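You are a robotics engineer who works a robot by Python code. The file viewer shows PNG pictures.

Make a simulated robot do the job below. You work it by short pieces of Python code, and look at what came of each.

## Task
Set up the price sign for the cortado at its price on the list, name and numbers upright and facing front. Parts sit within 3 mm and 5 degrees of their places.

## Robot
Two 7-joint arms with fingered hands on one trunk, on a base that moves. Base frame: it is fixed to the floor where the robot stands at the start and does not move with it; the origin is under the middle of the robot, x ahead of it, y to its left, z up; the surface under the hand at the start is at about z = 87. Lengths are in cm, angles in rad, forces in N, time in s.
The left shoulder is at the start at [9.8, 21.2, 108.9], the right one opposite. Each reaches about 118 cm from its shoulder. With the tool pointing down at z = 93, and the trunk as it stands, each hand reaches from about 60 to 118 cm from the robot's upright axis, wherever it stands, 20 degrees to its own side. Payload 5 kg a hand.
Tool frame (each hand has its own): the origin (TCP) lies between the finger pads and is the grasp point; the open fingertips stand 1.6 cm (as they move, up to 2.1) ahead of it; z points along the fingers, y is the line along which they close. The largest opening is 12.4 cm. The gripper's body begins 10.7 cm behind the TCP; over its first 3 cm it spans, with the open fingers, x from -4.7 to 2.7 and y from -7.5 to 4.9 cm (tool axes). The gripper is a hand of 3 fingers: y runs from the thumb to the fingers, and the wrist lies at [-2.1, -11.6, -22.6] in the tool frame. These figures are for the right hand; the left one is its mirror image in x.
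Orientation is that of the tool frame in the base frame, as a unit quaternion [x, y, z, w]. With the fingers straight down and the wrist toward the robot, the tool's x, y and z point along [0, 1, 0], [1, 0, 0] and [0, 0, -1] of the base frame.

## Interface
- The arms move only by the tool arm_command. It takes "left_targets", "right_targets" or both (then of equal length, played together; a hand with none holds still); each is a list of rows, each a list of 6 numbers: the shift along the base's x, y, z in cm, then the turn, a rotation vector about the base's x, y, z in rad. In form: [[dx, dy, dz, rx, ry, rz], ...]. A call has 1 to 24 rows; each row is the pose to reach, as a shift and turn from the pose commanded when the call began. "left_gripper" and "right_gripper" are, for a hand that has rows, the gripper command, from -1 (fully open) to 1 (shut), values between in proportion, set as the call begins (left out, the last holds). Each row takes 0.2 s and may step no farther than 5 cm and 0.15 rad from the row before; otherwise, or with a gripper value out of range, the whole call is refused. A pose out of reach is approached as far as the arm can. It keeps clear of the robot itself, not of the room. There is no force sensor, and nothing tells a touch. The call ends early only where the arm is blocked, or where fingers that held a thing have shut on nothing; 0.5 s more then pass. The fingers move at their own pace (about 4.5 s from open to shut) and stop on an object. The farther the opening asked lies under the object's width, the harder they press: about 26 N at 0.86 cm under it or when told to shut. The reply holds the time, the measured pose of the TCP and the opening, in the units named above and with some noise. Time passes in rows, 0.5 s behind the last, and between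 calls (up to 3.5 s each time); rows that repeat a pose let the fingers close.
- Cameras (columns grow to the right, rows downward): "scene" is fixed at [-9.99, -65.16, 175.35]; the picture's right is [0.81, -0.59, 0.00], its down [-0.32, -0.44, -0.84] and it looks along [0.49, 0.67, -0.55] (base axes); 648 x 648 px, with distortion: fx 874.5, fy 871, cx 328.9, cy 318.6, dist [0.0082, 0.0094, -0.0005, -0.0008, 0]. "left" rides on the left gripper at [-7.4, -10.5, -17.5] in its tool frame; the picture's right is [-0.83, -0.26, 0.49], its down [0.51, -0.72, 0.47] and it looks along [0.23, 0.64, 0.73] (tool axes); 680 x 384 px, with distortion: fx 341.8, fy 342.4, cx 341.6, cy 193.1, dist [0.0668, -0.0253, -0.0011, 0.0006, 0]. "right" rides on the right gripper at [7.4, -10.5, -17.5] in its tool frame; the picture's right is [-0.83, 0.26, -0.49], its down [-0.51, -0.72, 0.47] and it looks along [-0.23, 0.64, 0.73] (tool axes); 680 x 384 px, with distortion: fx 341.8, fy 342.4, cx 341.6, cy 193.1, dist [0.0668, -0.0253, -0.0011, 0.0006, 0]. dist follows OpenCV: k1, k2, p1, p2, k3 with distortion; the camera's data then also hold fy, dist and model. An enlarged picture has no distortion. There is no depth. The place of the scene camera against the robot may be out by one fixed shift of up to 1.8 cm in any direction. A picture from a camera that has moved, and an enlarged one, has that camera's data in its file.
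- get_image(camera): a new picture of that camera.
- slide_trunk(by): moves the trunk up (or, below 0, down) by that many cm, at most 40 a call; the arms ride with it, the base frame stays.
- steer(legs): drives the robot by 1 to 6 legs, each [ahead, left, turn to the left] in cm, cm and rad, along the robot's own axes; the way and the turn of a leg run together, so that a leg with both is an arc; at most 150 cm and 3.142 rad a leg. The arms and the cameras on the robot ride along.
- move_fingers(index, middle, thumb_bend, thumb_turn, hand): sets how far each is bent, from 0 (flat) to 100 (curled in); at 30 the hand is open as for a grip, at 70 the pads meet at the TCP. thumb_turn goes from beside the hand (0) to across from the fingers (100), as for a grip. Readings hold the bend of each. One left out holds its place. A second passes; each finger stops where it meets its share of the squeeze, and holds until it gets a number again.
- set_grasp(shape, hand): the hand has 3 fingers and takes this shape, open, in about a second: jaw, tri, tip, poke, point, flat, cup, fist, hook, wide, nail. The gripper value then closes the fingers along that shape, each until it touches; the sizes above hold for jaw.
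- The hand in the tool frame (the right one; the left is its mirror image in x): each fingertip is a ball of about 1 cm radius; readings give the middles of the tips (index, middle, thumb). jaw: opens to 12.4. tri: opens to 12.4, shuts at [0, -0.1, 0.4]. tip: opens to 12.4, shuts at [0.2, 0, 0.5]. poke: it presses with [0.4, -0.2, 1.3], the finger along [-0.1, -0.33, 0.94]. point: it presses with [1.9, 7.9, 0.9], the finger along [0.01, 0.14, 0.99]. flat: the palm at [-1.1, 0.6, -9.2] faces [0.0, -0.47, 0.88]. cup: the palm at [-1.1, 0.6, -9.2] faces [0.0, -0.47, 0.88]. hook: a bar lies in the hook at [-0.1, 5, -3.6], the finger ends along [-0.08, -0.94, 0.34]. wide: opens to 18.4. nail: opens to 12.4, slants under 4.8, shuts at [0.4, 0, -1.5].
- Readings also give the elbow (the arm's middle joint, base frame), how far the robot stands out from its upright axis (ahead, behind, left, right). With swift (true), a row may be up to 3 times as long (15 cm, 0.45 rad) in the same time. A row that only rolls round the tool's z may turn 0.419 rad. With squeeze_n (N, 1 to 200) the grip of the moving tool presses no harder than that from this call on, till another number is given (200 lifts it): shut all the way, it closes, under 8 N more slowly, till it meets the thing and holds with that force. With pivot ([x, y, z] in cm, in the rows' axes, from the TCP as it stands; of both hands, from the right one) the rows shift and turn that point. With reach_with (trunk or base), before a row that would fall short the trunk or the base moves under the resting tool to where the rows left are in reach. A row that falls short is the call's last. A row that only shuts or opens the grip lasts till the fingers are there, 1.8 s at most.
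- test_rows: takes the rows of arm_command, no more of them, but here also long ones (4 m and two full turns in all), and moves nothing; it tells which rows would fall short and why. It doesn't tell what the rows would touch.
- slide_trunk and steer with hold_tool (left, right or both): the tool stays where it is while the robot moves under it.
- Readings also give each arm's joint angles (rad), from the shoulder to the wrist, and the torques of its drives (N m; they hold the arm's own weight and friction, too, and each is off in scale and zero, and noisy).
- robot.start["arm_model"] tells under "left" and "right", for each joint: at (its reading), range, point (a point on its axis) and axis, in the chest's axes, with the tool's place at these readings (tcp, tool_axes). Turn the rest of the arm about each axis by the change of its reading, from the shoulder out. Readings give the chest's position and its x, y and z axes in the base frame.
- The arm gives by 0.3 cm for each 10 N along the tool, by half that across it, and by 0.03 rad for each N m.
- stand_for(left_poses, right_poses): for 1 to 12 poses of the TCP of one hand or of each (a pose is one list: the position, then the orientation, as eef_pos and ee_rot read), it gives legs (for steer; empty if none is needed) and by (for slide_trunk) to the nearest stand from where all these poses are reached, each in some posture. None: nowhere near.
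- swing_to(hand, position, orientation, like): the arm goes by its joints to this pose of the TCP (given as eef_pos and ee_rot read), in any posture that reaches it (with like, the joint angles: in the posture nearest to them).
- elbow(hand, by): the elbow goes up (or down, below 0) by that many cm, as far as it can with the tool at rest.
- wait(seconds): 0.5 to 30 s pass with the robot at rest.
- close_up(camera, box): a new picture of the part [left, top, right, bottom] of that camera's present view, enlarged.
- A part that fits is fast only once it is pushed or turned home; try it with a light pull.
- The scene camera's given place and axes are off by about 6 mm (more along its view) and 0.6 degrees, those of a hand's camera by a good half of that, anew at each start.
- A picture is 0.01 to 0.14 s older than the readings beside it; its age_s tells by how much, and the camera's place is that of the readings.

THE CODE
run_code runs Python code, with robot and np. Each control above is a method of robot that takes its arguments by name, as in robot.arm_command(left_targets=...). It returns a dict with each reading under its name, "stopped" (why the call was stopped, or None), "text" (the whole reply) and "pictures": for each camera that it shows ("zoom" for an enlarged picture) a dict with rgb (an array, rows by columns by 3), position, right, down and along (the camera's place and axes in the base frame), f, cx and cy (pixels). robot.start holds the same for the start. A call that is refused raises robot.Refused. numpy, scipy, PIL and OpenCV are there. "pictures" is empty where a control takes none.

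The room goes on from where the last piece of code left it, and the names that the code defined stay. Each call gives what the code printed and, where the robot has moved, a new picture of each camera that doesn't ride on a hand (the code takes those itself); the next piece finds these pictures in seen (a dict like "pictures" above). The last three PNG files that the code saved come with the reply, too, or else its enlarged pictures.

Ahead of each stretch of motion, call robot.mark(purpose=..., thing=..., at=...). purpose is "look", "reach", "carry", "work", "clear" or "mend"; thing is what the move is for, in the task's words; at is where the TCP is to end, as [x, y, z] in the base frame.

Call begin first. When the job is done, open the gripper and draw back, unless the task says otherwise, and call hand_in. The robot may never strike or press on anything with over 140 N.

Request:
begin()

```text
The code runs in /workdir/runs/start0.
time_s: 0.0
left_eef_pos: [70.53, 42.38, 123.98]
left_ee_rot: [0.707, 0.707, 0.0, -0.001]
left_gripper_width: 12.38
left_shape: jaw
left_bend: [30.0, 30.0, 30.0, 97.0]
left_fingertips: [[-0.91, 7.16, 0.34], [1.55, 7.06, 0.54], [-0.02, -7.21, 0.17]]
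left_joint angles: [2.117, 0.953, -0.52, 1.7, 1.194, -2.011, 0.447]
left_joint torques: [44.95, 3.02, 10.61, 3.19, -0.43, 1.22, 0.15]
left_elbow: [39.29, 59.11, 109.66]
right_eef_pos: [73.14, -10.2, 123.38]
right_ee_rot: [0.707, 0.707, 0.0, -0.001]
right_gripper_width: 12.37
right_shape: jaw
right_bend: [30.0, 30.0, 30.0, 97.0]
right_fingertips: [[0.85, 7.06, 0.38], [-1.6, 7.2, 0.45], [0.04, -7.29, 0.23]]
right_joint angles: [2.325, 0.548, -0.881, 1.759, 1.173, -2.011, 0.967]
right_joint torques: [42.14, -2.48, 13.23, -2.71, -1.14, 0.55, 0.17]
right_elbow: [51.38, -43.61, 116.74]
trunk travel left (down, up): [-27.8, 28.6]
robot x, y, heading: [0.09, -0.0, -0.002]
stands out: [82.7, 29.7, 68.5, 53.2]
chest position: [8.28, -0.1, 110.06]
chest axes: [[0.8088, 0.0, -0.5882], [0.0, 1.0, 0.0], [0.5882, 0.0, 0.8088]]
at 0 s; pictures: scene
```

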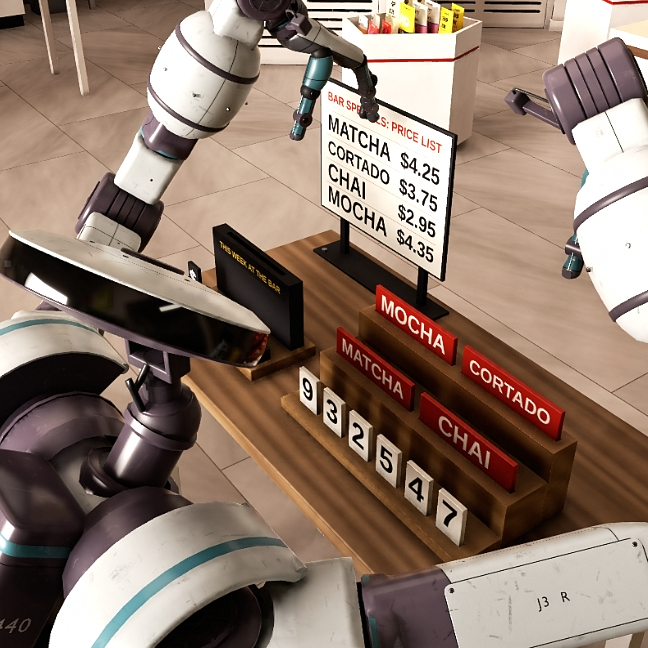

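```python
from PIL import Image
import json
print(robot.start.keys())
print(robot.start['arm_model'])
def save(p,name):
    Image.fromarray(np.asarray(p['rgb']).astype(np.uint8)).save(name)
rl=robot.get_image(camera='left'); rr=robot.get_image(camera='right')
print(rl['text'])
L0=rl['pictures']['left']; R0=rr['pictures']['right']
save(L0,'L0.png'); save(R0,'R0.png')
z=robot.close_up(camera='scene',box=[170,190,350,400]); save(z['pictures']['zoom'],'z0.png')
print({k:v for k,v in z['pictures']['zoom'].items() if k!='rgb'})
print({k:v for k,v in L0.items() if k!='rgb'})
```

```text
dict_keys(['stopped', 'text', 'time_s', 'left_eef_pos', 'left_ee_rot', 'left_gripper_width', 'left_shape', 'left_bend', 'left_fingertips', 'left_joint angles', 'left_joint torques', 'left_elbow', 'right_eef_pos', 'right_ee_rot', 'right_gripper_width', 'right_shape', 'right_bend', 'right_fingertips', 'right_joint angles', 'right_joint torques', 'right_elbow', 'trunk travel left (down, up)', 'robot x, y, heading', 'stands out', 'chest position', 'chest axes', 'pictures', 'arm_model'])
{'left': {'at': [2.11761, 0.95208, -0.52028, 1.70047, 1.19311, -2.0101, 0.44733], 'range': [[-1.15192, 2.96706], [-0.40143, 2.56563], [-2.56563, 2.56563], [0.03491, 2.51327], [-2.86234, 2.86234], [-2.00713, 2.00713], [-3.00197, 3.00197]], 'point': [[2.0, 12.79, 0.0], [2.0, 21.17, 0.0], [9.11, 32.86, 4.33], [25.32, 59.11, 17.84], [24.66, 56.35, 32.14], [19.6, 44.6, 59.31], [24.87, 44.6, 57.71]], 'axis': [[0.0, -1.0, 0.0], [-0.5199, 0.0, 0.8542], [-0.4954, -0.8146, -0.3015], [0.8623, -0.5032, -0.0572], [0.1683, 0.3912, -0.9048], [-0.1261, -0.9018, -0.4134], [-0.9564, -0.0002, 0.292]], 'slides': [False, False, False, False, False, False, False], 'tcp': [42.23, 42.47, 47.88], 'tool_axes': [[-0.0002, 1.0, -0.0003], [0.8088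, 0.0004, 0.5881], [0.5881, -0.0001, -0.8088]]}, 'right': {'at': [2.32425, 0.54803, -0.88122, 1.75877, 1.17216, -2.0101, 0.96621], 'range': [[-1.15192, 2.96706], [-0.40143, 2.56563], [-2.56563, 2.56563], [0.03491, 2.51327], [-2.86234, 2.86234], [-2.00713, 2.00713], [-3.00197, 3.00197]], 'point': [[2.0, -12.8, 0.0], [2.0, -21.17, 0.0], [10.93, -28.65, 8.38], [31.27, -43.74, 30.59], [29.75, -34.62, 41.86], [22.07, -12.27, 60.39], [27.33, -12.27, 58.78]], 'axis': [[0.0, -1.0, 0.0], [0.6841, 0.0, -0.7294], [0.6225, -0.5211, 0.5839], [-0.7696, -0.5431, 0.3359], [-0.2559, 0.7442, 0.6169], [0.2404, -0.5691, 0.7863], [0.9563, -0.0001, -0.2925]], 'slides': [False, False, False, False, False, False, False], 'tcp': [44.69, -10.13, 48.95], 'tool_axes': [[0.0003, 1.0, 0.0007], [0.8091, -0.0007, 0.5877], [0.5877, 0.0004, -0.8091]]}}
taken
{'position': array([ -9.99, -65.16, 175.35]), 'right': array([ 0.8069, -0.5907,  0.    ]), 'down': array([-0.3245, -0.4433, -0.8356]), 'along': array([ 0.4936,  0.6742, -0.5493]), 'f': 2687.9, 'cx': 535.5, 'cy': 396.6, 'age_s': 0.103}
{'position': array([ 60.13,  35.1 , 141.4 ]), 'right': array([-0.2616, -0.8303, -0.4921]), 'down': array([-0.7226,  0.5065, -0.4704]), 'along': array([ 0.6399,  0.2325, -0.7325]), 'f': 341.8, 'cx': 341.6, 'cy': 193.1, 'fy': 342.4, 'dist': array([ 0.0668, -0.0253, -0.0011,  0.0006,  0.    ]), 'model': 'radial', 'age_s': 0.11}
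at 0 s; pictures: L0.png, R0.png, z0.png
```

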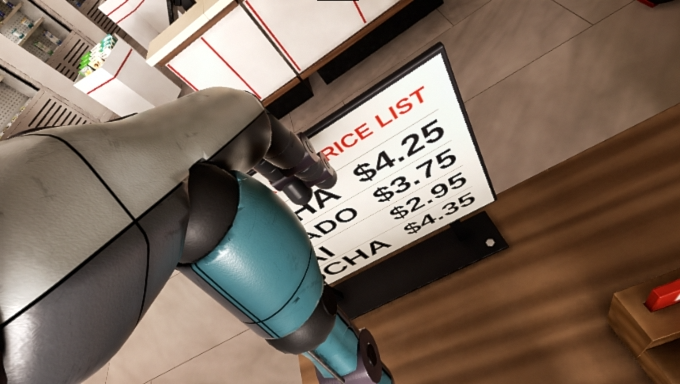

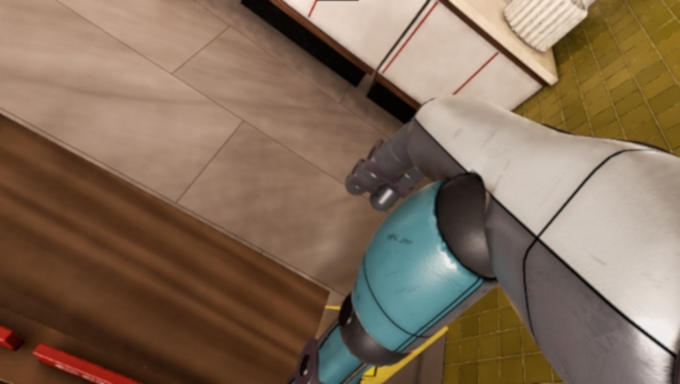

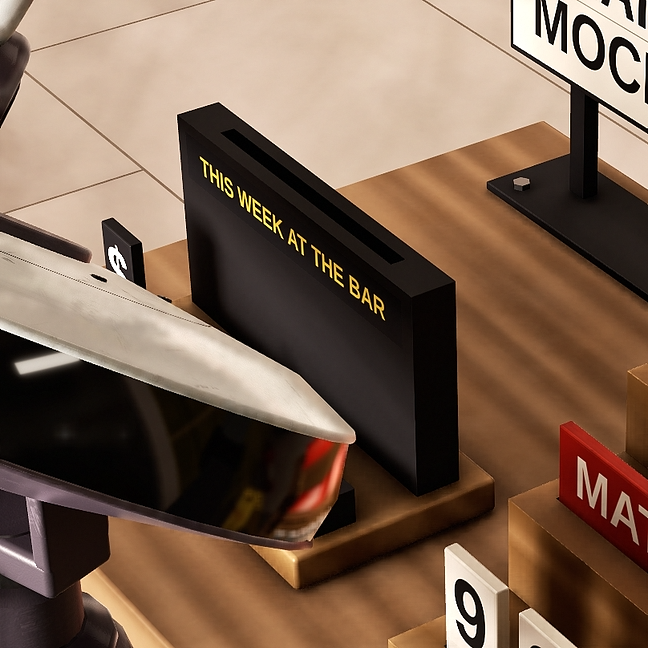

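```python
S0=robot.get_image(camera='scene')['pictures']['scene']
Z={}
def zoom(cam,box,name):
    p=robot.close_up(camera=cam,box=box)['pictures']['zoom']; Z[name]=p; save(p,name+'.png'); return p
Z['z0']=z['pictures']['zoom']
zoom('scene',[270,340,400,470],'z1');zoom('scene',[370,430,500,560],'z2');zoom('scene',[440,320,590,470],'z3')
for n in Z: print(n,{k:v for k,v in Z[n].items() if k in('f','cx','cy')},Z[n]['rgb'].shape)
```

```text
z0 {'f': 2687.9, 'cx': 535.5, 'cy': 396.6} (648, 648, 3)
z1 {'f': 4341.5, 'cx': 293.6, 'cy': -106.7} (648, 648, 3)
z2 {'f': 4344.2, 'cx': -203.4, 'cy': -555.7} (648, 648, 3)
z3 {'f': 3762.8, 'cx': -476.8, 'cy': -6.1} (648, 648, 3)
at 0 s; pictures: z1.png, z2.png, z3.png
```

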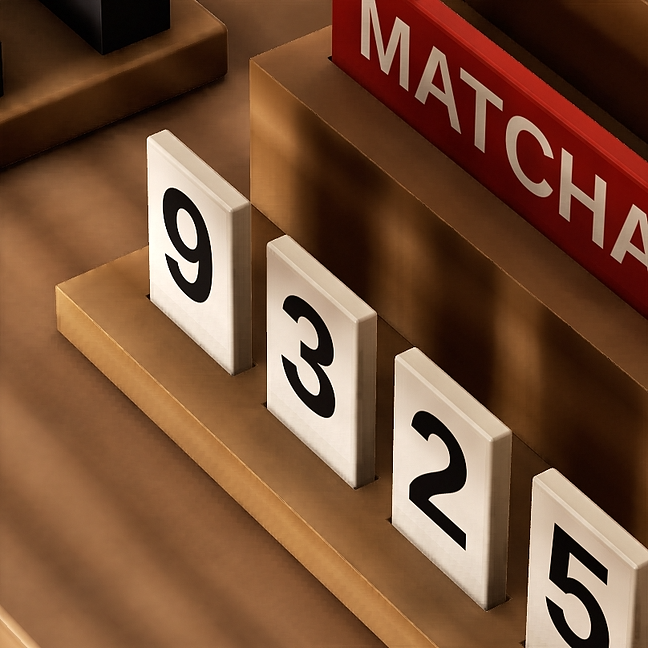

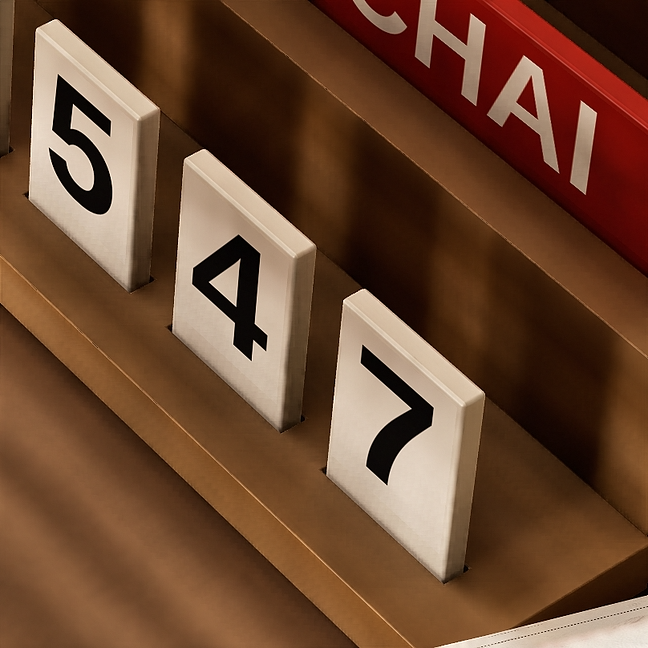

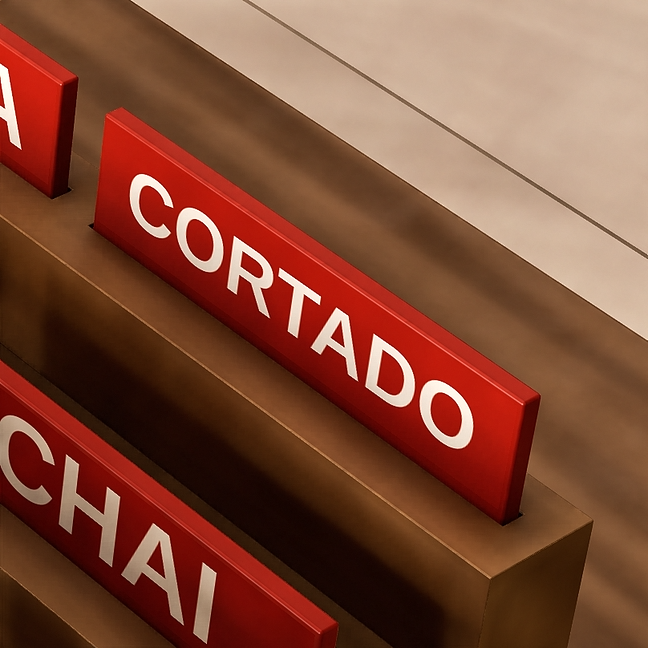

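```python
import cv2
from scipy.spatial.transform import Rotation as Rot
def ray(p,u,v):
    fy=p.get('fy',p['f'])
    if p.get('dist') is not None:
        K=np.array([[p['f'],0,p['cx']],[0,fy,p['cy']],[0,0,1]])
        x,y=cv2.undistortPoints(np.array([[[u,v]]],float),K,np.array(p['dist']))[0,0]
    else: x,y=(u-p['cx'])/p['f'],(v-p['cy'])/fy
    d=x*np.array(p['right'])+y*np.array(p['down'])+np.array(p['along'])
    return np.array(p['position'],float),d/np.linalg.norm(d)
def atz(p,u,v,z):
    o,d=ray(p,u,v); return o+d*(z-o[2])/d[2]
def proj(p,X):
    X=np.atleast_2d(X)-np.array(p['position'])
    C=X@np.array([p['right'],p['down'],p['along']]).T
    K=np.array([[p['f'],0,p['cx']],[0,p.get('fy',p['f']),p['cy']],[0,0,1]])
    d=np.array(p['dist']) if p.get('dist') is not None else np.zeros(5)
    return cv2.projectPoints(C,np.zeros(3),np.zeros(3),K,d)[0][:,0]
def above(p,u,v,P):
    o,d=ray(p,u,v); t=np.dot(P[:2]-o[:2],d[:2])/np.dot(d[:2],d[:2]); return o+t*d
np.set_printoptions(precision=2,suppress=True,linewidth=150)
a=atz(Z['z1'],57,331,87);print('rack FL bottom',a,above(Z['z1'],56,286,a))
a=atz(Z['z0'],298,589,87);print('sign FR bottom',a,above(Z['z0'],298,559,a))
a=atz(Z['z0'],494,508,87);print('sign BR bottom',a,above(Z['z0'],494,479,a))
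zoom('scene',[460,420,600,560],'z4');zoom('scene',[175,235,255,315],'z5');zoom('scene',[225,305,325,405],'z6')
```

```text
rack FL bottom [48.15 27.12 87.  ] [48.17 27.1  88.84]
sign FR bottom [47.89 35.6  87.  ] [47.98 35.55 89.01]
sign BR bottom [60.77 35.45 87.  ] [60.79 35.44 88.99]
at 0 s; pictures: z4.png, z5.png, z6.png
```

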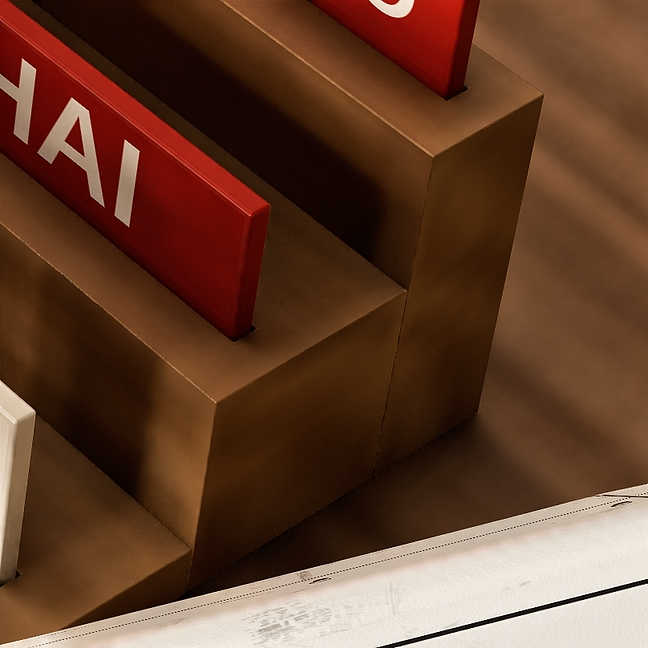

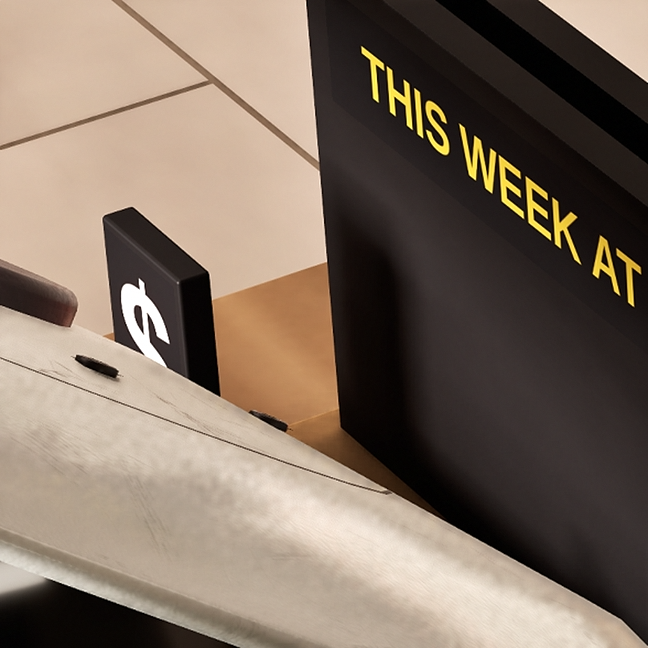

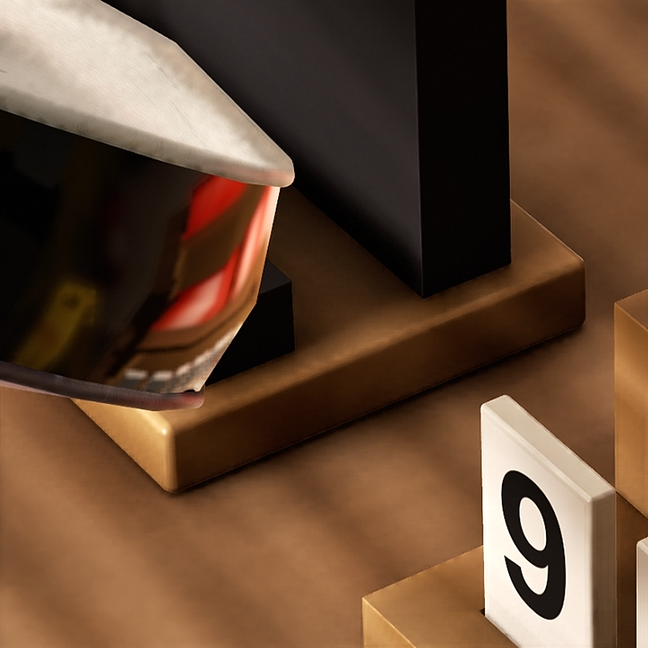

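```python
a=atz(Z['z4'],478,413,87);print('rack BR bottom',a,above(Z['z4'],543,95,a))
a=atz(Z['z4'],375,476,87);print('t3 FR bottom',a,above(Z['z4'],433,156,a),above(Z['z4'],407,290,a))
a=atz(Z['z4'],186,594,87);print('t2 FR bottom',a,above(Z['z4'],216,402,a),above(Z['z4'],192,549,a))
z1=88.85
for n,im,b,t,tl,tb in [('9','z1',(233,376),(232,210),(147,138),(250,201)),('3','z1',(357,490),(358,322),(267,243),(377,312)),('2','z1',(488,611),(493,441),(394,356),(512,430)),
   ('5','z2',(132,292),(140,119),(35,28),(160,109)),('4','z2',(281,433),(295,257),(184,158),(316,246)),('7','z2',(445,584),(465,406),(343,299),(485,394))]:
    a=atz(Z[im],*b,z1); T=above(Z[im],*t,a); print(n,a,T,atz(Z[im],*tl,T[2]),atz(Z[im],*tb,T[2]))
a=atz(Z['z0'],417,496,89);T=above(Z['z0'],413,297,a);print('sign',a,T)
for uv in [(456,279),(178,115),(218,102),(221,132),(234,129),(404,259),(391,265)]: print(uv,atz(Z['z0'],*uv,T[2]))
a=atz(Z['z6'],294,350,89);T=above(Z['z6'],291,280,a);print('rail BR',a,T)
```

```text
rack BR bottom [ 67.11 -14.62  87.  ] [ 67.1  -14.61  99.53]
t3 FR bottom [ 62.71 -14.54  87.  ] [ 62.68 -14.49  99.51] [ 62.67 -14.47  94.44]
t2 FR bottom [ 54.98 -14.46  87.  ] [ 54.98 -14.46  94.62] [ 54.96 -14.44  88.83]
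9 [50.12 20.12 88.85] [50.13 20.11 95.32] [50.13 24.63 95.32] [50.83 20.15 95.32]
3 [50.02 13.59 88.85] [50.01 13.6  95.3 ] [50.06 18.2  95.3 ] [50.73 13.65 95.3 ]
2 [49.92  7.13 88.85] [49.9   7.14 95.28] [49.93 11.77 95.28] [50.63  7.19 95.28]
5 [49.82  0.67 88.85] [49.78  0.7  95.29] [49.83  5.3  95.29] [50.48  0.69 95.29]
4 [49.63 -5.8  88.85] [49.61 -5.78 95.31] [49.72 -1.2  95.31] [50.33 -5.8  95.31]
7 [ 49.54 -12.29  88.85] [ 49.52 -12.27  95.3 ] [49.59 -7.66 95.3 ] [ 50.21 -12.27  95.3 ]
sign [56.39 36.62 89.  ] [ 56.48  36.56 101.87]
(456, 279) [ 59.36  36.74 101.87]
(178, 115) [ 56.89  62.02 101.87]
(218, 102) [ 59.66  62.08 101.87]
(221, 132) [ 57.84  58.65 101.87]
(234, 129) [ 58.65  58.53 101.87]
(404, 259) [ 58.3   40.13 101.87]
(391, 265) [ 57.38  40.01 101.87]
rail BR [52.34 36.62 89.  ] [52.35 36.62 91.23]
at 0 s; pictures: none, as the robot has not moved
```

```python
a=atz(Z['z3'],504,524,99.5);T=above(Z['z3'],526,402,a);print('cortado',a,T,atz(Z['z3'],106,114,T[2]),atz(Z['z3'],541,395,T[2]))
a=atz(Z['z4'],235,341,94.5);T=above(Z['z4'],252,215,a);print('chai',a,T)
qd=[0.7071,0.7071,0,0]
P=[[50.4,15.9,94],[50.2,3,94],[50,-10,94],[50,-10,104],[65,-4,103],[65,-4,110],[50.5,40,95],[50.5,54,95],[50.5,54,104],[58,49,106],[58,49,112],[50.4,15.9,104]]
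for h in ['left','right']:
    r=robot.stand_for(**{h+'_poses':[p+qd for p in P]}); print(h,r['text'])
```

```text
cortado [ 64.86 -13.1   99.5 ] [ 64.84 -13.08 104.24] [ 65.1    5.03 104.24] [ 65.45 -13.12 104.24]
chai [ 57.2  -13.05  94.5 ] [ 57.16 -12.99  99.22]
left legs: [[-7.5, 0.0, 0.0]]
by: 0.0
right legs: [[-7.5, 15.0, 0.0]]
by: 0.0
at 0 s; pictures: scene
```

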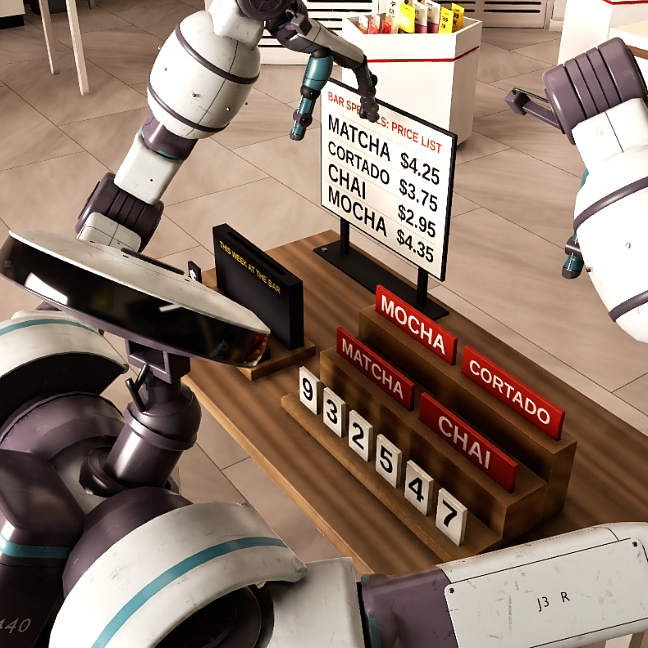

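```python
from scipy.optimize import least_squares
AM=robot.start['arm_model']
def fk(h,q,cp,ca,full=False):
    m=AM[h];R=np.eye(3);t=np.zeros(3);pts=[]
    for i in range(7):
        p=np.array(m['point'][i]);a=np.array(m['axis'][i]);a=a/np.linalg.norm(a)
        pts.append(R@p+t)
        Ri=Rot.from_rotvec(a*(q[i]-m['at'][i])).as_matrix()
        t=R@(p-Ri@p)+t;R=R@Ri
    C=np.array(ca).T
    P=C@(R@np.array(m['tcp'])+t)+cp; Rt=C@R@np.array(m['tool_axes']).T
    return (P,Rt,np.array(pts)@C.T+cp) if full else (P,Rt)
Rd=np.array([[0,1,0],[1,0,0],[0,0,-1.]])
cp0=np.array(robot.start['chest position']);ca0=np.array(robot.start['chest axes'])
def ik(h,P,R,cp,ca,q0,w=0.3):
    rg=np.array(AM[h]['range'])
    def f(q):
        p,r=fk(h,q,cp,ca);return np.r_[p-P,30*Rot.from_matrix(r@R.T).as_rotvec(),w*(q-q0)]
    s=least_squares(f,np.clip(q0,rg[:,0]+1e-3,rg[:,1]-1e-3),bounds=(rg[:,0],rg[:,1]))
    return s.x,np.linalg.norm(s.fun[:6])
qL=np.array(robot.start['left_joint angles']);qR=np.array(robot.start['right_joint angles'])
print(fk('left',qL,cp0,ca0,True));print(fk('right',qR,cp0,ca0,True)[2])
for b in [(-20,0),(-25,0),(-25,-10),(-30,0),(-30,-15)]:
    print(b)
    for p in P:
        q,e=ik('left',np.array(p),Rd,cp0+[b[0],b[1],0],ca0,qL);print('  ',p,q,round(e,2),fk('left',q,cp0+[b[0],b[1],0],ca0,True)[2][3])
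a=atz(S0,422,308,87.7);print('list post R',a,above(S0,436,128,a))
a=atz(S0,344,254,87.7);print('list post L',a,above(S0,345,85,a))
print('table',atz(S0,183,382,87),atz(S0,352,560,87),atz(S0,322,229,87),atz(S0,640,420,87))
```

```text
(array([ 70.56,  42.44, 123.9 ]), array([[-0.,  1., -0.],
       [ 1.,  0., -0.],
       [-0., -0., -1.]]), array([[  9.9 ,  12.69, 108.88],
       [  9.9 ,  21.07, 108.88],
       [ 18.18,  32.77, 108.2 ],
       [ 39.22,  59.04, 109.58],
       [ 47.11,  56.29, 121.53],
       [ 59.02,  44.57, 146.48],
       [ 62.34,  44.57, 142.08]]))
[[  9.9  -12.9  108.88]
 [  9.9  -21.27 108.88]
 [ 22.05 -28.75 110.42]
 [ 51.56 -43.84 116.44]
 [ 56.95 -34.72 126.46]
 [ 61.61 -12.37 145.97]
 [ 64.92 -12.37 141.57]]
(-20, 0)
   [50.4, 15.9, 94] [ 1.67  0.75 -0.74  2.16  0.85 -1.84  0.96] 0.0 [22.95 51.9  92.8 ]
   [50.2, 3, 94] [ 1.76  0.5  -0.88  2.11  0.74 -1.95  1.1 ] 0.0 [30.17 41.4  92.54]
   [50, -10, 94] [ 1.83  0.25 -1.    1.97  0.66 -2.    1.2 ] 0.0 [34.55 29.91 93.72]
   [50, -10, 104] [ 2.07  0.26 -1.03  1.91  0.89 -2.01  1.27] 0.0 [ 36.73  30.52 104.48]
   [65, -4, 103] [ 2.    0.28 -0.92  1.59  0.74 -1.83  0.93] 0.0 [ 36.22  31.34 101.79]
   [65, -4, 110] [ 2.1   0.25 -0.9   1.52  0.79 -1.87  0.9 ] 0.0 [ 36.97  30.09 106.65]
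   [50.5, 40, 95] [ 1.53  1.24 -0.58  2.05  1.14 -1.46  0.64] 0.01 [  5.5   65.65 100.45]
   [50.5, 54, 95] [ 1.64  1.46 -0.78  1.86  1.35 -1.21  0.39] 0.01 [ -2.33  68.37 107.  ]
   [50.5, 54, 104] [ 1.67  1.36 -0.56  1.8   1.34 -1.46  0.34] 0.01 [  1.62  67.47 105.51]
   [58, 49, 106] [ 1.76  1.08 -0.52  1.67  1.14 -1.64  0.33] 0.0 [ 13.16  62.37 101.52]
   [58, 49, 112] [ 1.9   1.03 -0.53  1.61  1.14 -1.74  0.3 ] 0.0 [ 15.92  61.08 104.  ]
   [50.4, 15.9, 104] [ 1.85  0.7  -0.7   2.1   0.98 -1.96  0.95] 0.0 [26.65 50.11 98.52]
(-25, 0)
   [50.4, 15.9, 94] [ 1.71  0.71 -0.76  2.03  0.82 -1.79  0.89] 0.0 [19.51 50.37 93.21]
   [50.2, 3, 94] [ 1.78  0.48 -0.89  1.98  0.73 -1.88  1.03] 0.0 [25.85 40.62 93.3 ]
   [50, -10, 94] [ 1.85  0.24 -1.    1.85  0.65 -1.92  1.13] 0.0 [29.89 29.68 94.63]
   [50, -10, 104] [ 2.    0.21 -0.94  1.79  0.76 -2.    1.12] 0.0 [ 31.79  28.13 101.58]
   [65, -4, 103] [ 2.03  0.24 -0.93  1.43  0.73 -1.74  0.85] 0.0 [ 31.76  29.58 103.08]
   [65, -4, 110] [ 2.13  0.21 -0.91  1.36  0.77 -1.79  0.82] 0.0 [ 32.32  28.3  107.9 ]
   [50.5, 40, 95] [ 1.56  1.11 -0.56  1.92  1.07 -1.51  0.56] 0.0 [ 5.33 62.97 97.54]
   [50.5, 54, 95] [ 1.54  1.29 -0.58  1.74  1.24 -1.33  0.32] 0.01 [ -1.22  66.46 101.92]
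   [50.5, 54, 104] [ 1.67  1.19 -0.48  1.68  1.22 -1.55  0.28] 0.0 [  3.09  64.93 102.02]
   [58, 49, 106] [ 1.84  0.98 -0.57  1.53  1.08 -1.63  0.27] 0.0 [ 12.21  59.87 101.79]
   [58, 49, 112] [ 1.96  0.94 -0.58  1.47  1.08 -1.71  0.24] 0.0 [ 14.45  58.64 104.8 ]
   [50.4, 15.9, 104] [ 1.87  0.67 -0.73  1.97  0.93 -1.91  0.87] 0.0 [22.81 48.72 98.9 ]
(-25, -10)
   [50.4, 15.9, 94] [ 1.64  0.88 -0.67  2.03  0.91 -1.68  0.77] 0.0 [13.49 46.68 94.18]
   [50.2, 3, 94] [ 1.72  0.66 -0.79  2.03  0.8  -1.81  0.93] 0.0 [21.06 38.36 93.09]
   [50, -10, 94] [ 1.8   0.42 -0.92  1.96  0.71 -1.9   1.06] 0.0 [26.99 28.19 93.47]
   [50, -10, 104] [ 1.95  0.39 -0.87  1.9   0.82 -1.99  1.04] 0.0 [ 29.46  26.56 100.14]
   [65, -4, 103] [ 1.99  0.39 -0.87  1.52  0.77 -1.74  0.77] 0.0 [ 29.61  26.9  101.71]
   [65, -4, 110] [ 2.09  0.36 -0.86  1.45  0.82 -1.79  0.74] 0.0 [ 30.55  25.61 106.37]
   [50.5, 40, 95] [ 1.54  1.24 -0.56  1.8   1.19 -1.38  0.4 ] 0.01 [  0.27  55.78 100.73]
   [50.5, 54, 95] [ 1.54  1.34 -0.58  1.55  1.34 -1.27  0.11] 0.01 [ -3.04  57.18 103.39]
   [50.5, 54, 104] [ 1.68  1.24 -0.47  1.49  1.27 -1.51  0.07] 0.0 [  1.3   55.79 103.15]
   [58, 49, 106] [ 1.85  1.04 -0.54  1.36  1.12 -1.58  0.08] 0.0 [ 10.27  51.35 102.93]
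   [58, 49, 112] [ 1.99  0.99 -0.56  1.29  1.1  -1.66  0.05] 0.0 [ 12.57  50.15 105.98]
   [50.4, 15.9, 104] [ 1.81  0.83 -0.64  1.96  1.   -1.82  0.74] 0.0 [17.25 45.04 98.84]
(-30, 0)
   [50.4, 15.9, 94] [ 1.74  0.67 -0.79  1.9   0.8  -1.73  0.82] 0.0 [16.19 48.6  93.83]
   [50.2, 3, 94] [ 1.81  0.45 -0.9   1.85  0.71 -1.81  0.96] 0.0 [21.71 39.44 94.18]
   [50, -10, 94] [ 1.88  0.23 -1.    1.71  0.64 -1.84  1.06] 0.0 [25.34 28.95 95.66]
   [50, -10, 104] [ 2.02  0.2  -0.95  1.65  0.74 -1.91  1.04] 0.0 [ 27.    27.5  102.43]
   [65, -4, 103] [ 2.07  0.19 -0.94  1.25  0.71 -1.65  0.77] 0.0 [ 27.29  27.25 104.73]
   [65, -4, 110] [ 2.17  0.16 -0.92  1.18  0.76 -1.69  0.73] 0.0 [ 27.63  25.88 109.56]
   [50.5, 40, 95] [ 1.63  1.01 -0.59  1.79  1.02 -1.52  0.5 ] 0.0 [ 4.45 60.4  96.55]
   [50.5, 54, 95] [ 1.58  1.13 -0.53  1.6   1.14 -1.41  0.25] 0.0 [-0.49 63.66 98.76]
   [50.5, 54, 104] [ 1.76  1.08 -0.52  1.55  1.14 -1.57  0.22] 0.0 [  3.05  62.4  101.32]
   [58, 49, 106] [ 1.91  0.9  -0.62  1.38  1.03 -1.6   0.21] 0.0 [ 10.91  57.16 102.75]
   [58, 49, 112] [ 2.03  0.86 -0.63  1.31  1.02 -1.67  0.18] 0.0 [ 12.75  55.93 106.15]
   [50.4, 15.9, 104] [ 1.9   0.63 -0.76  1.84  0.89 -1.84  0.8 ] 0.0 [19.11 47.08 99.52]
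(-30, -15)
   [50.4, 15.9, 94] [ 1.65  0.89 -0.66  1.87  0.93 -1.6   0.64] 0.0 [ 8.48 41.97 94.89]
   [50.2, 3, 94] [ 1.73  0.7  -0.77  1.91  0.82 -1.72  0.8 ] 0.0 [15.08 35.02 93.85]
   [50, -10, 94] [ 1.8   0.49 -0.88  1.87  0.72 -1.8   0.94] 0.0 [20.92 26.02 94.01]
   [50, -10, 104] [ 1.95  0.45 -0.84  1.81  0.82 -1.9   0.92] 0.0 [ 23.36  24.5  100.31]
   [65, -4, 103] [ 2.01  0.41 -0.86  1.37  0.78 -1.65  0.65] 0.0 [ 24.47  22.72 102.73]
   [65, -4, 110] [ 2.11  0.38 -0.85  1.3   0.82 -1.7   0.61] 0.0 [ 25.34  21.37 107.35]
   [50.5, 40, 95] [ 1.58  1.14 -0.53  1.59  1.15 -1.4   0.23] 0.0 [-0.71 48.8  98.89]
   [50.5, 54, 95] [ 1.61  1.16 -0.48  1.29  1.23 -1.36 -0.08] 0.0 [ -1.25  49.31 100.15]
   [50.5, 54, 104] [ 1.81  1.11 -0.5   1.23  1.18 -1.52 -0.1 ] 0.0 [  2.03  48.26 103.3 ]
   [58, 49, 106] [ 1.98  0.95 -0.59  1.08  1.07 -1.53 -0.1 ] 0.01 [  9.45  43.69 105.28]
   [58, 49, 112] [ 2.11  0.9  -0.62  0.99  1.04 -1.59 -0.13] 0.01 [ 11.24  42.39 109.06]
   [50.4, 15.9, 104] [ 1.83  0.85 -0.64  1.81  0.99 -1.74  0.6 ] 0.0 [11.95 40.49 99.41]
list post R [84.87 35.1  87.7 ] [ 85.03  34.94 122.84]
list post L [85.62 60.18 87.7 ] [ 85.5   60.27 123.16]
table [38.59 42.06 87.  ] [38.1  -4.54 87.  ] [89.28 72.97 87.  ] [91.51 -8.79 87.  ]
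at 0 s; pictures: none, as the robot has not moved
```

```python
robot.mark(purpose='reach',thing='number tiles and cortado name plate',at=[45.5,22.4,124])
r=robot.steer(legs=[[-25,-20,0]]);print(r['text'])
rl=robot.get_image(camera='left');L1=rl['pictures']['left'];save(L1,'L1.png')
print(rl.keys())
```

```text
time_s: 2.8
left_eef_pos: [44.97, 22.57, 123.96]
left_ee_rot: [0.705, 0.709, 0.0, 0.0]
left_gripper_width: 12.38
left_shape: jaw
left_bend: [30.0, 30.0, 30.0, 97.0]
left_fingertips: [[-0.91, 7.16, 0.34], [1.55, 7.06, 0.54], [-0.02, -7.21, 0.17]]
left_joint angles: [2.117, 0.951, -0.52, 1.7, 1.194, -2.011, 0.447]
left_joint torques: [43.83, 3.41, 9.59, 2.89, -0.57, 1.29, 0.17]
left_elbow: [13.91, 39.21, 109.63]
right_eef_pos: [47.77, -30.0, 123.46]
right_ee_rot: [0.706, 0.708, 0.0, 0.0]
right_gripper_width: 12.37
right_shape: jaw
right_bend: [30.0, 30.0, 30.0, 97.0]
right_fingertips: [[0.85, 7.06, 0.38], [-1.6, 7.2, 0.45], [0.04, -7.29, 0.23]]
right_joint angles: [2.325, 0.548, -0.881, 1.759, 1.173, -2.011, 0.967]
right_joint torques: [40.83, -1.16, 13.48, -3.08, -1.18, 0.59, 0.33]
right_elbow: [26.44, -63.68, 116.25]
trunk travel left (down, up): [-27.8, 28.6]
robot x, y, heading: [-25.42, -20.01, 0.007]
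stands out: [82.7, 29.7, 68.5, 53.2]
chest position: [-17.06, -20.21, 110.09]
chest axes: [[0.809, 0.0039, -0.5877], [-0.0046, 1.0, 0.0003], [0.5877, 0.0024, 0.8091]]
dict_keys(['stopped', 'text', 'taken', 'pictures'])
at 3 s; pictures: scene, L1.png
```

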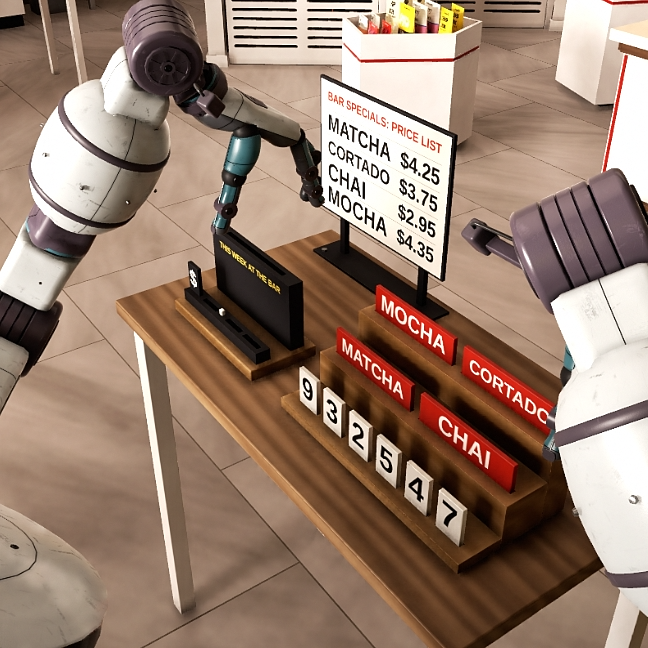

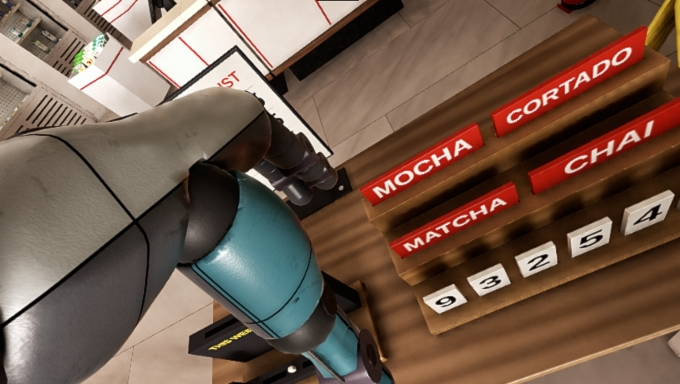

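```python
S1=seen['scene'];st=r
def zoomg(cam,box,name,g=1.0,scale=1):
    p=robot.close_up(camera=cam,box=box)['pictures']['zoom']; Z[name]=p
    im=(255*(np.asarray(p['rgb'])/255.)**g).astype(np.uint8)
    if scale!=1: im=cv2.resize(im,None,fx=scale,fy=scale,interpolation=cv2.INTER_CUBIC)
    Image.fromarray(im).save(name+'.png'); return p
zoomg('scene',[172,258,284,370],'z7',0.5);zoomg('scene',[204,210,312,318],'z8',0.5);zoomg('scene',[310,70,470,290],'z9')
```

```text
at 3 s; pictures: z7.png, z8.png, z9.png
```

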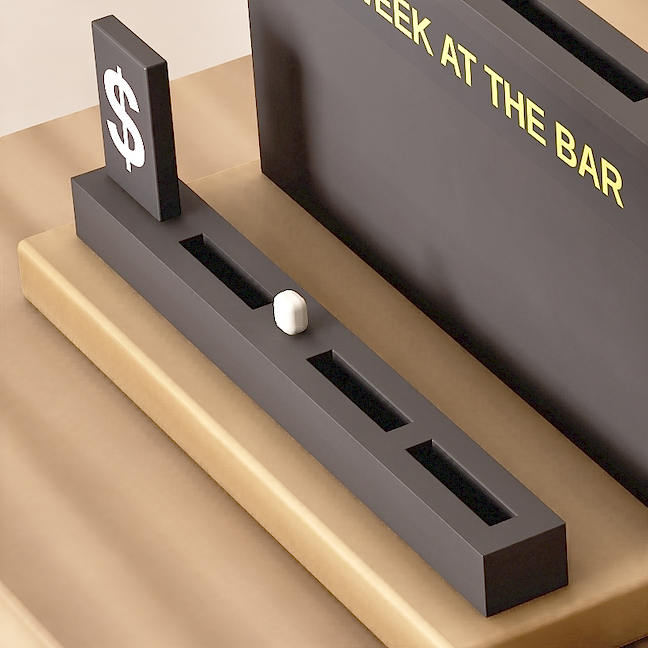

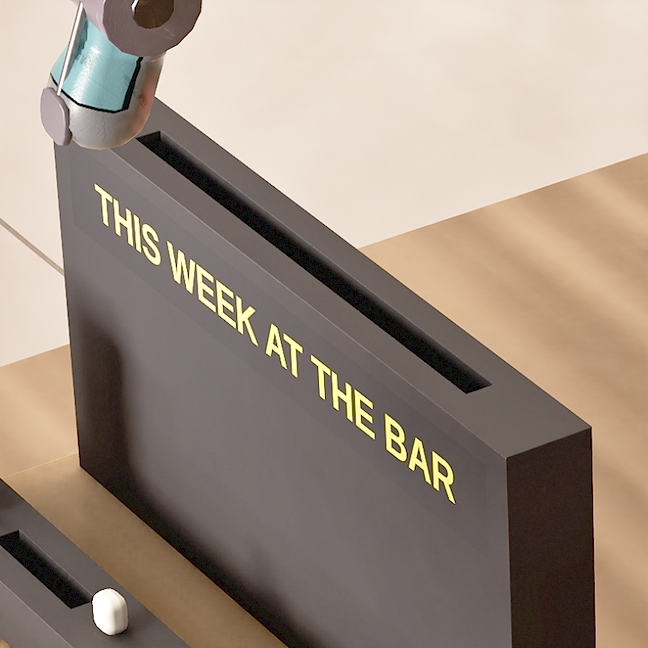

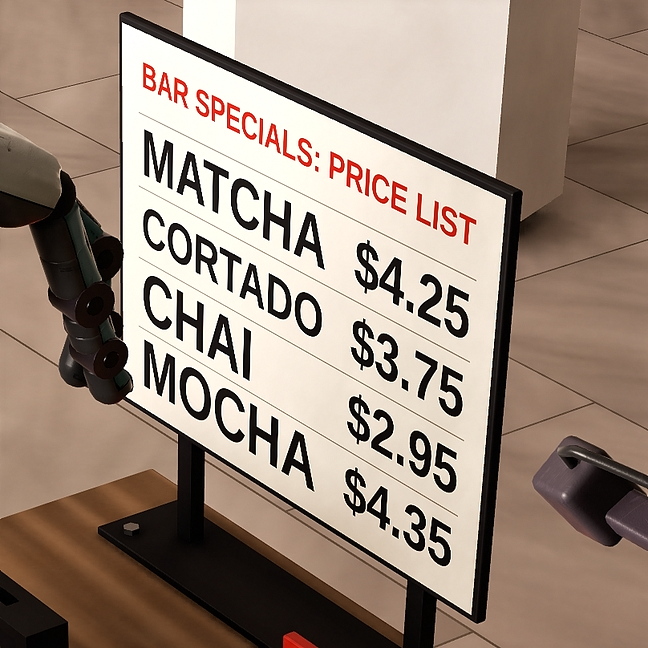

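```python
zoomg('left',[385,200,565,350],'l1a');zoomg('left',[520,130,680,290],'l1b');zoomg('left',[480,10,680,160],'l1c')
for n in ['l1a','l1b','l1c']: print(n,{k:v for k,v in Z[n].items() if k!='rgb'},Z[n]['rgb'].shape)
a=atz(Z['z7'],487,617,89);T=above(Z['z7'],484,556,a);print('rail FR',a,T)
for uv in [(566,522),(70,178),(178,241),(203,233),(251,309),(306,358),(332,349),(386,432),(412,422),(406,449),(432,439),(490,526),(516,516),(161,222),(180,215)]: print(uv,atz(Z['z7'],*uv,T[2]))
for uv in [(506,458),(591,427),(135,138),(161,130),(465,394),(492,385)]: print(uv,atz(Z['z8'],*uv,101.87))
```

```text
l1a {'position': array([ 34.42,  15.11, 141.44]), 'right': array([-0.26, -0.83, -0.49]), 'down': array([-0.72,  0.5 , -0.47]), 'along': array([ 0.64,  0.24, -0.73]), 'f': 889.8, 'cx': 0.3, 'cy': -17.9, 'age_s': 0.116} (385, 680, 3)
l1b {'position': array([ 34.42,  15.11, 141.44]), 'right': array([-0.26, -0.83, -0.49]), 'down': array([-0.72,  0.5 , -0.47]), 'along': array([ 0.64,  0.24, -0.73]), 'f': 839.7, 'cx': -140.2, 'cy': 151.5, 'age_s': 0.116} (385, 680, 3)
l1c {'position': array([ 34.42,  15.11, 141.44]), 'right': array([-0.26, -0.83, -0.49]), 'down': array([-0.72,  0.5 , -0.47]), 'along': array([ 0.64,  0.24, -0.73]), 'f': 896.9, 'cx': -196.1, 'cy': 467.2, 'age_s': 0.116} (385, 680, 3)
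rail FR [49.59 36.65 89.  ] [49.6  36.65 91.16]
(566, 522) [52.41 36.68 91.16]
(70, 178) [49.99 62.11 91.16]
(178, 241) [50.91 56.73 91.16]
(203, 233) [51.78 56.68 91.16]
(251, 309) [50.77 51.94 91.16]
(306, 358) [50.74 48.57 91.16]
(332, 349) [51.63 48.53 91.16]
(386, 432) [50.62 43.71 91.16]
(412, 422) [51.52 43.71 91.16]
(406, 449) [50.63 42.6  91.16]
(432, 439) [51.53 42.59 91.16]
(490, 526) [50.53 37.8  91.16]
(516, 516) [51.41 37.78 91.16]
(161, 222) [51.03 58.04 91.16]
(180, 215) [51.72 58.05 91.16]
(506, 458) [ 56.39  36.6  101.87]
(591, 427) [ 59.18  36.58 101.87]
(135, 138) [ 57.77  58.6  101.87]
(161, 130) [ 58.67  58.58 101.87]
(465, 394) [ 57.39  40.1  101.87]
(492, 385) [ 58.26  40.07 101.87]
at 3 s; pictures: l1a.png, l1b.png, l1c.png
```

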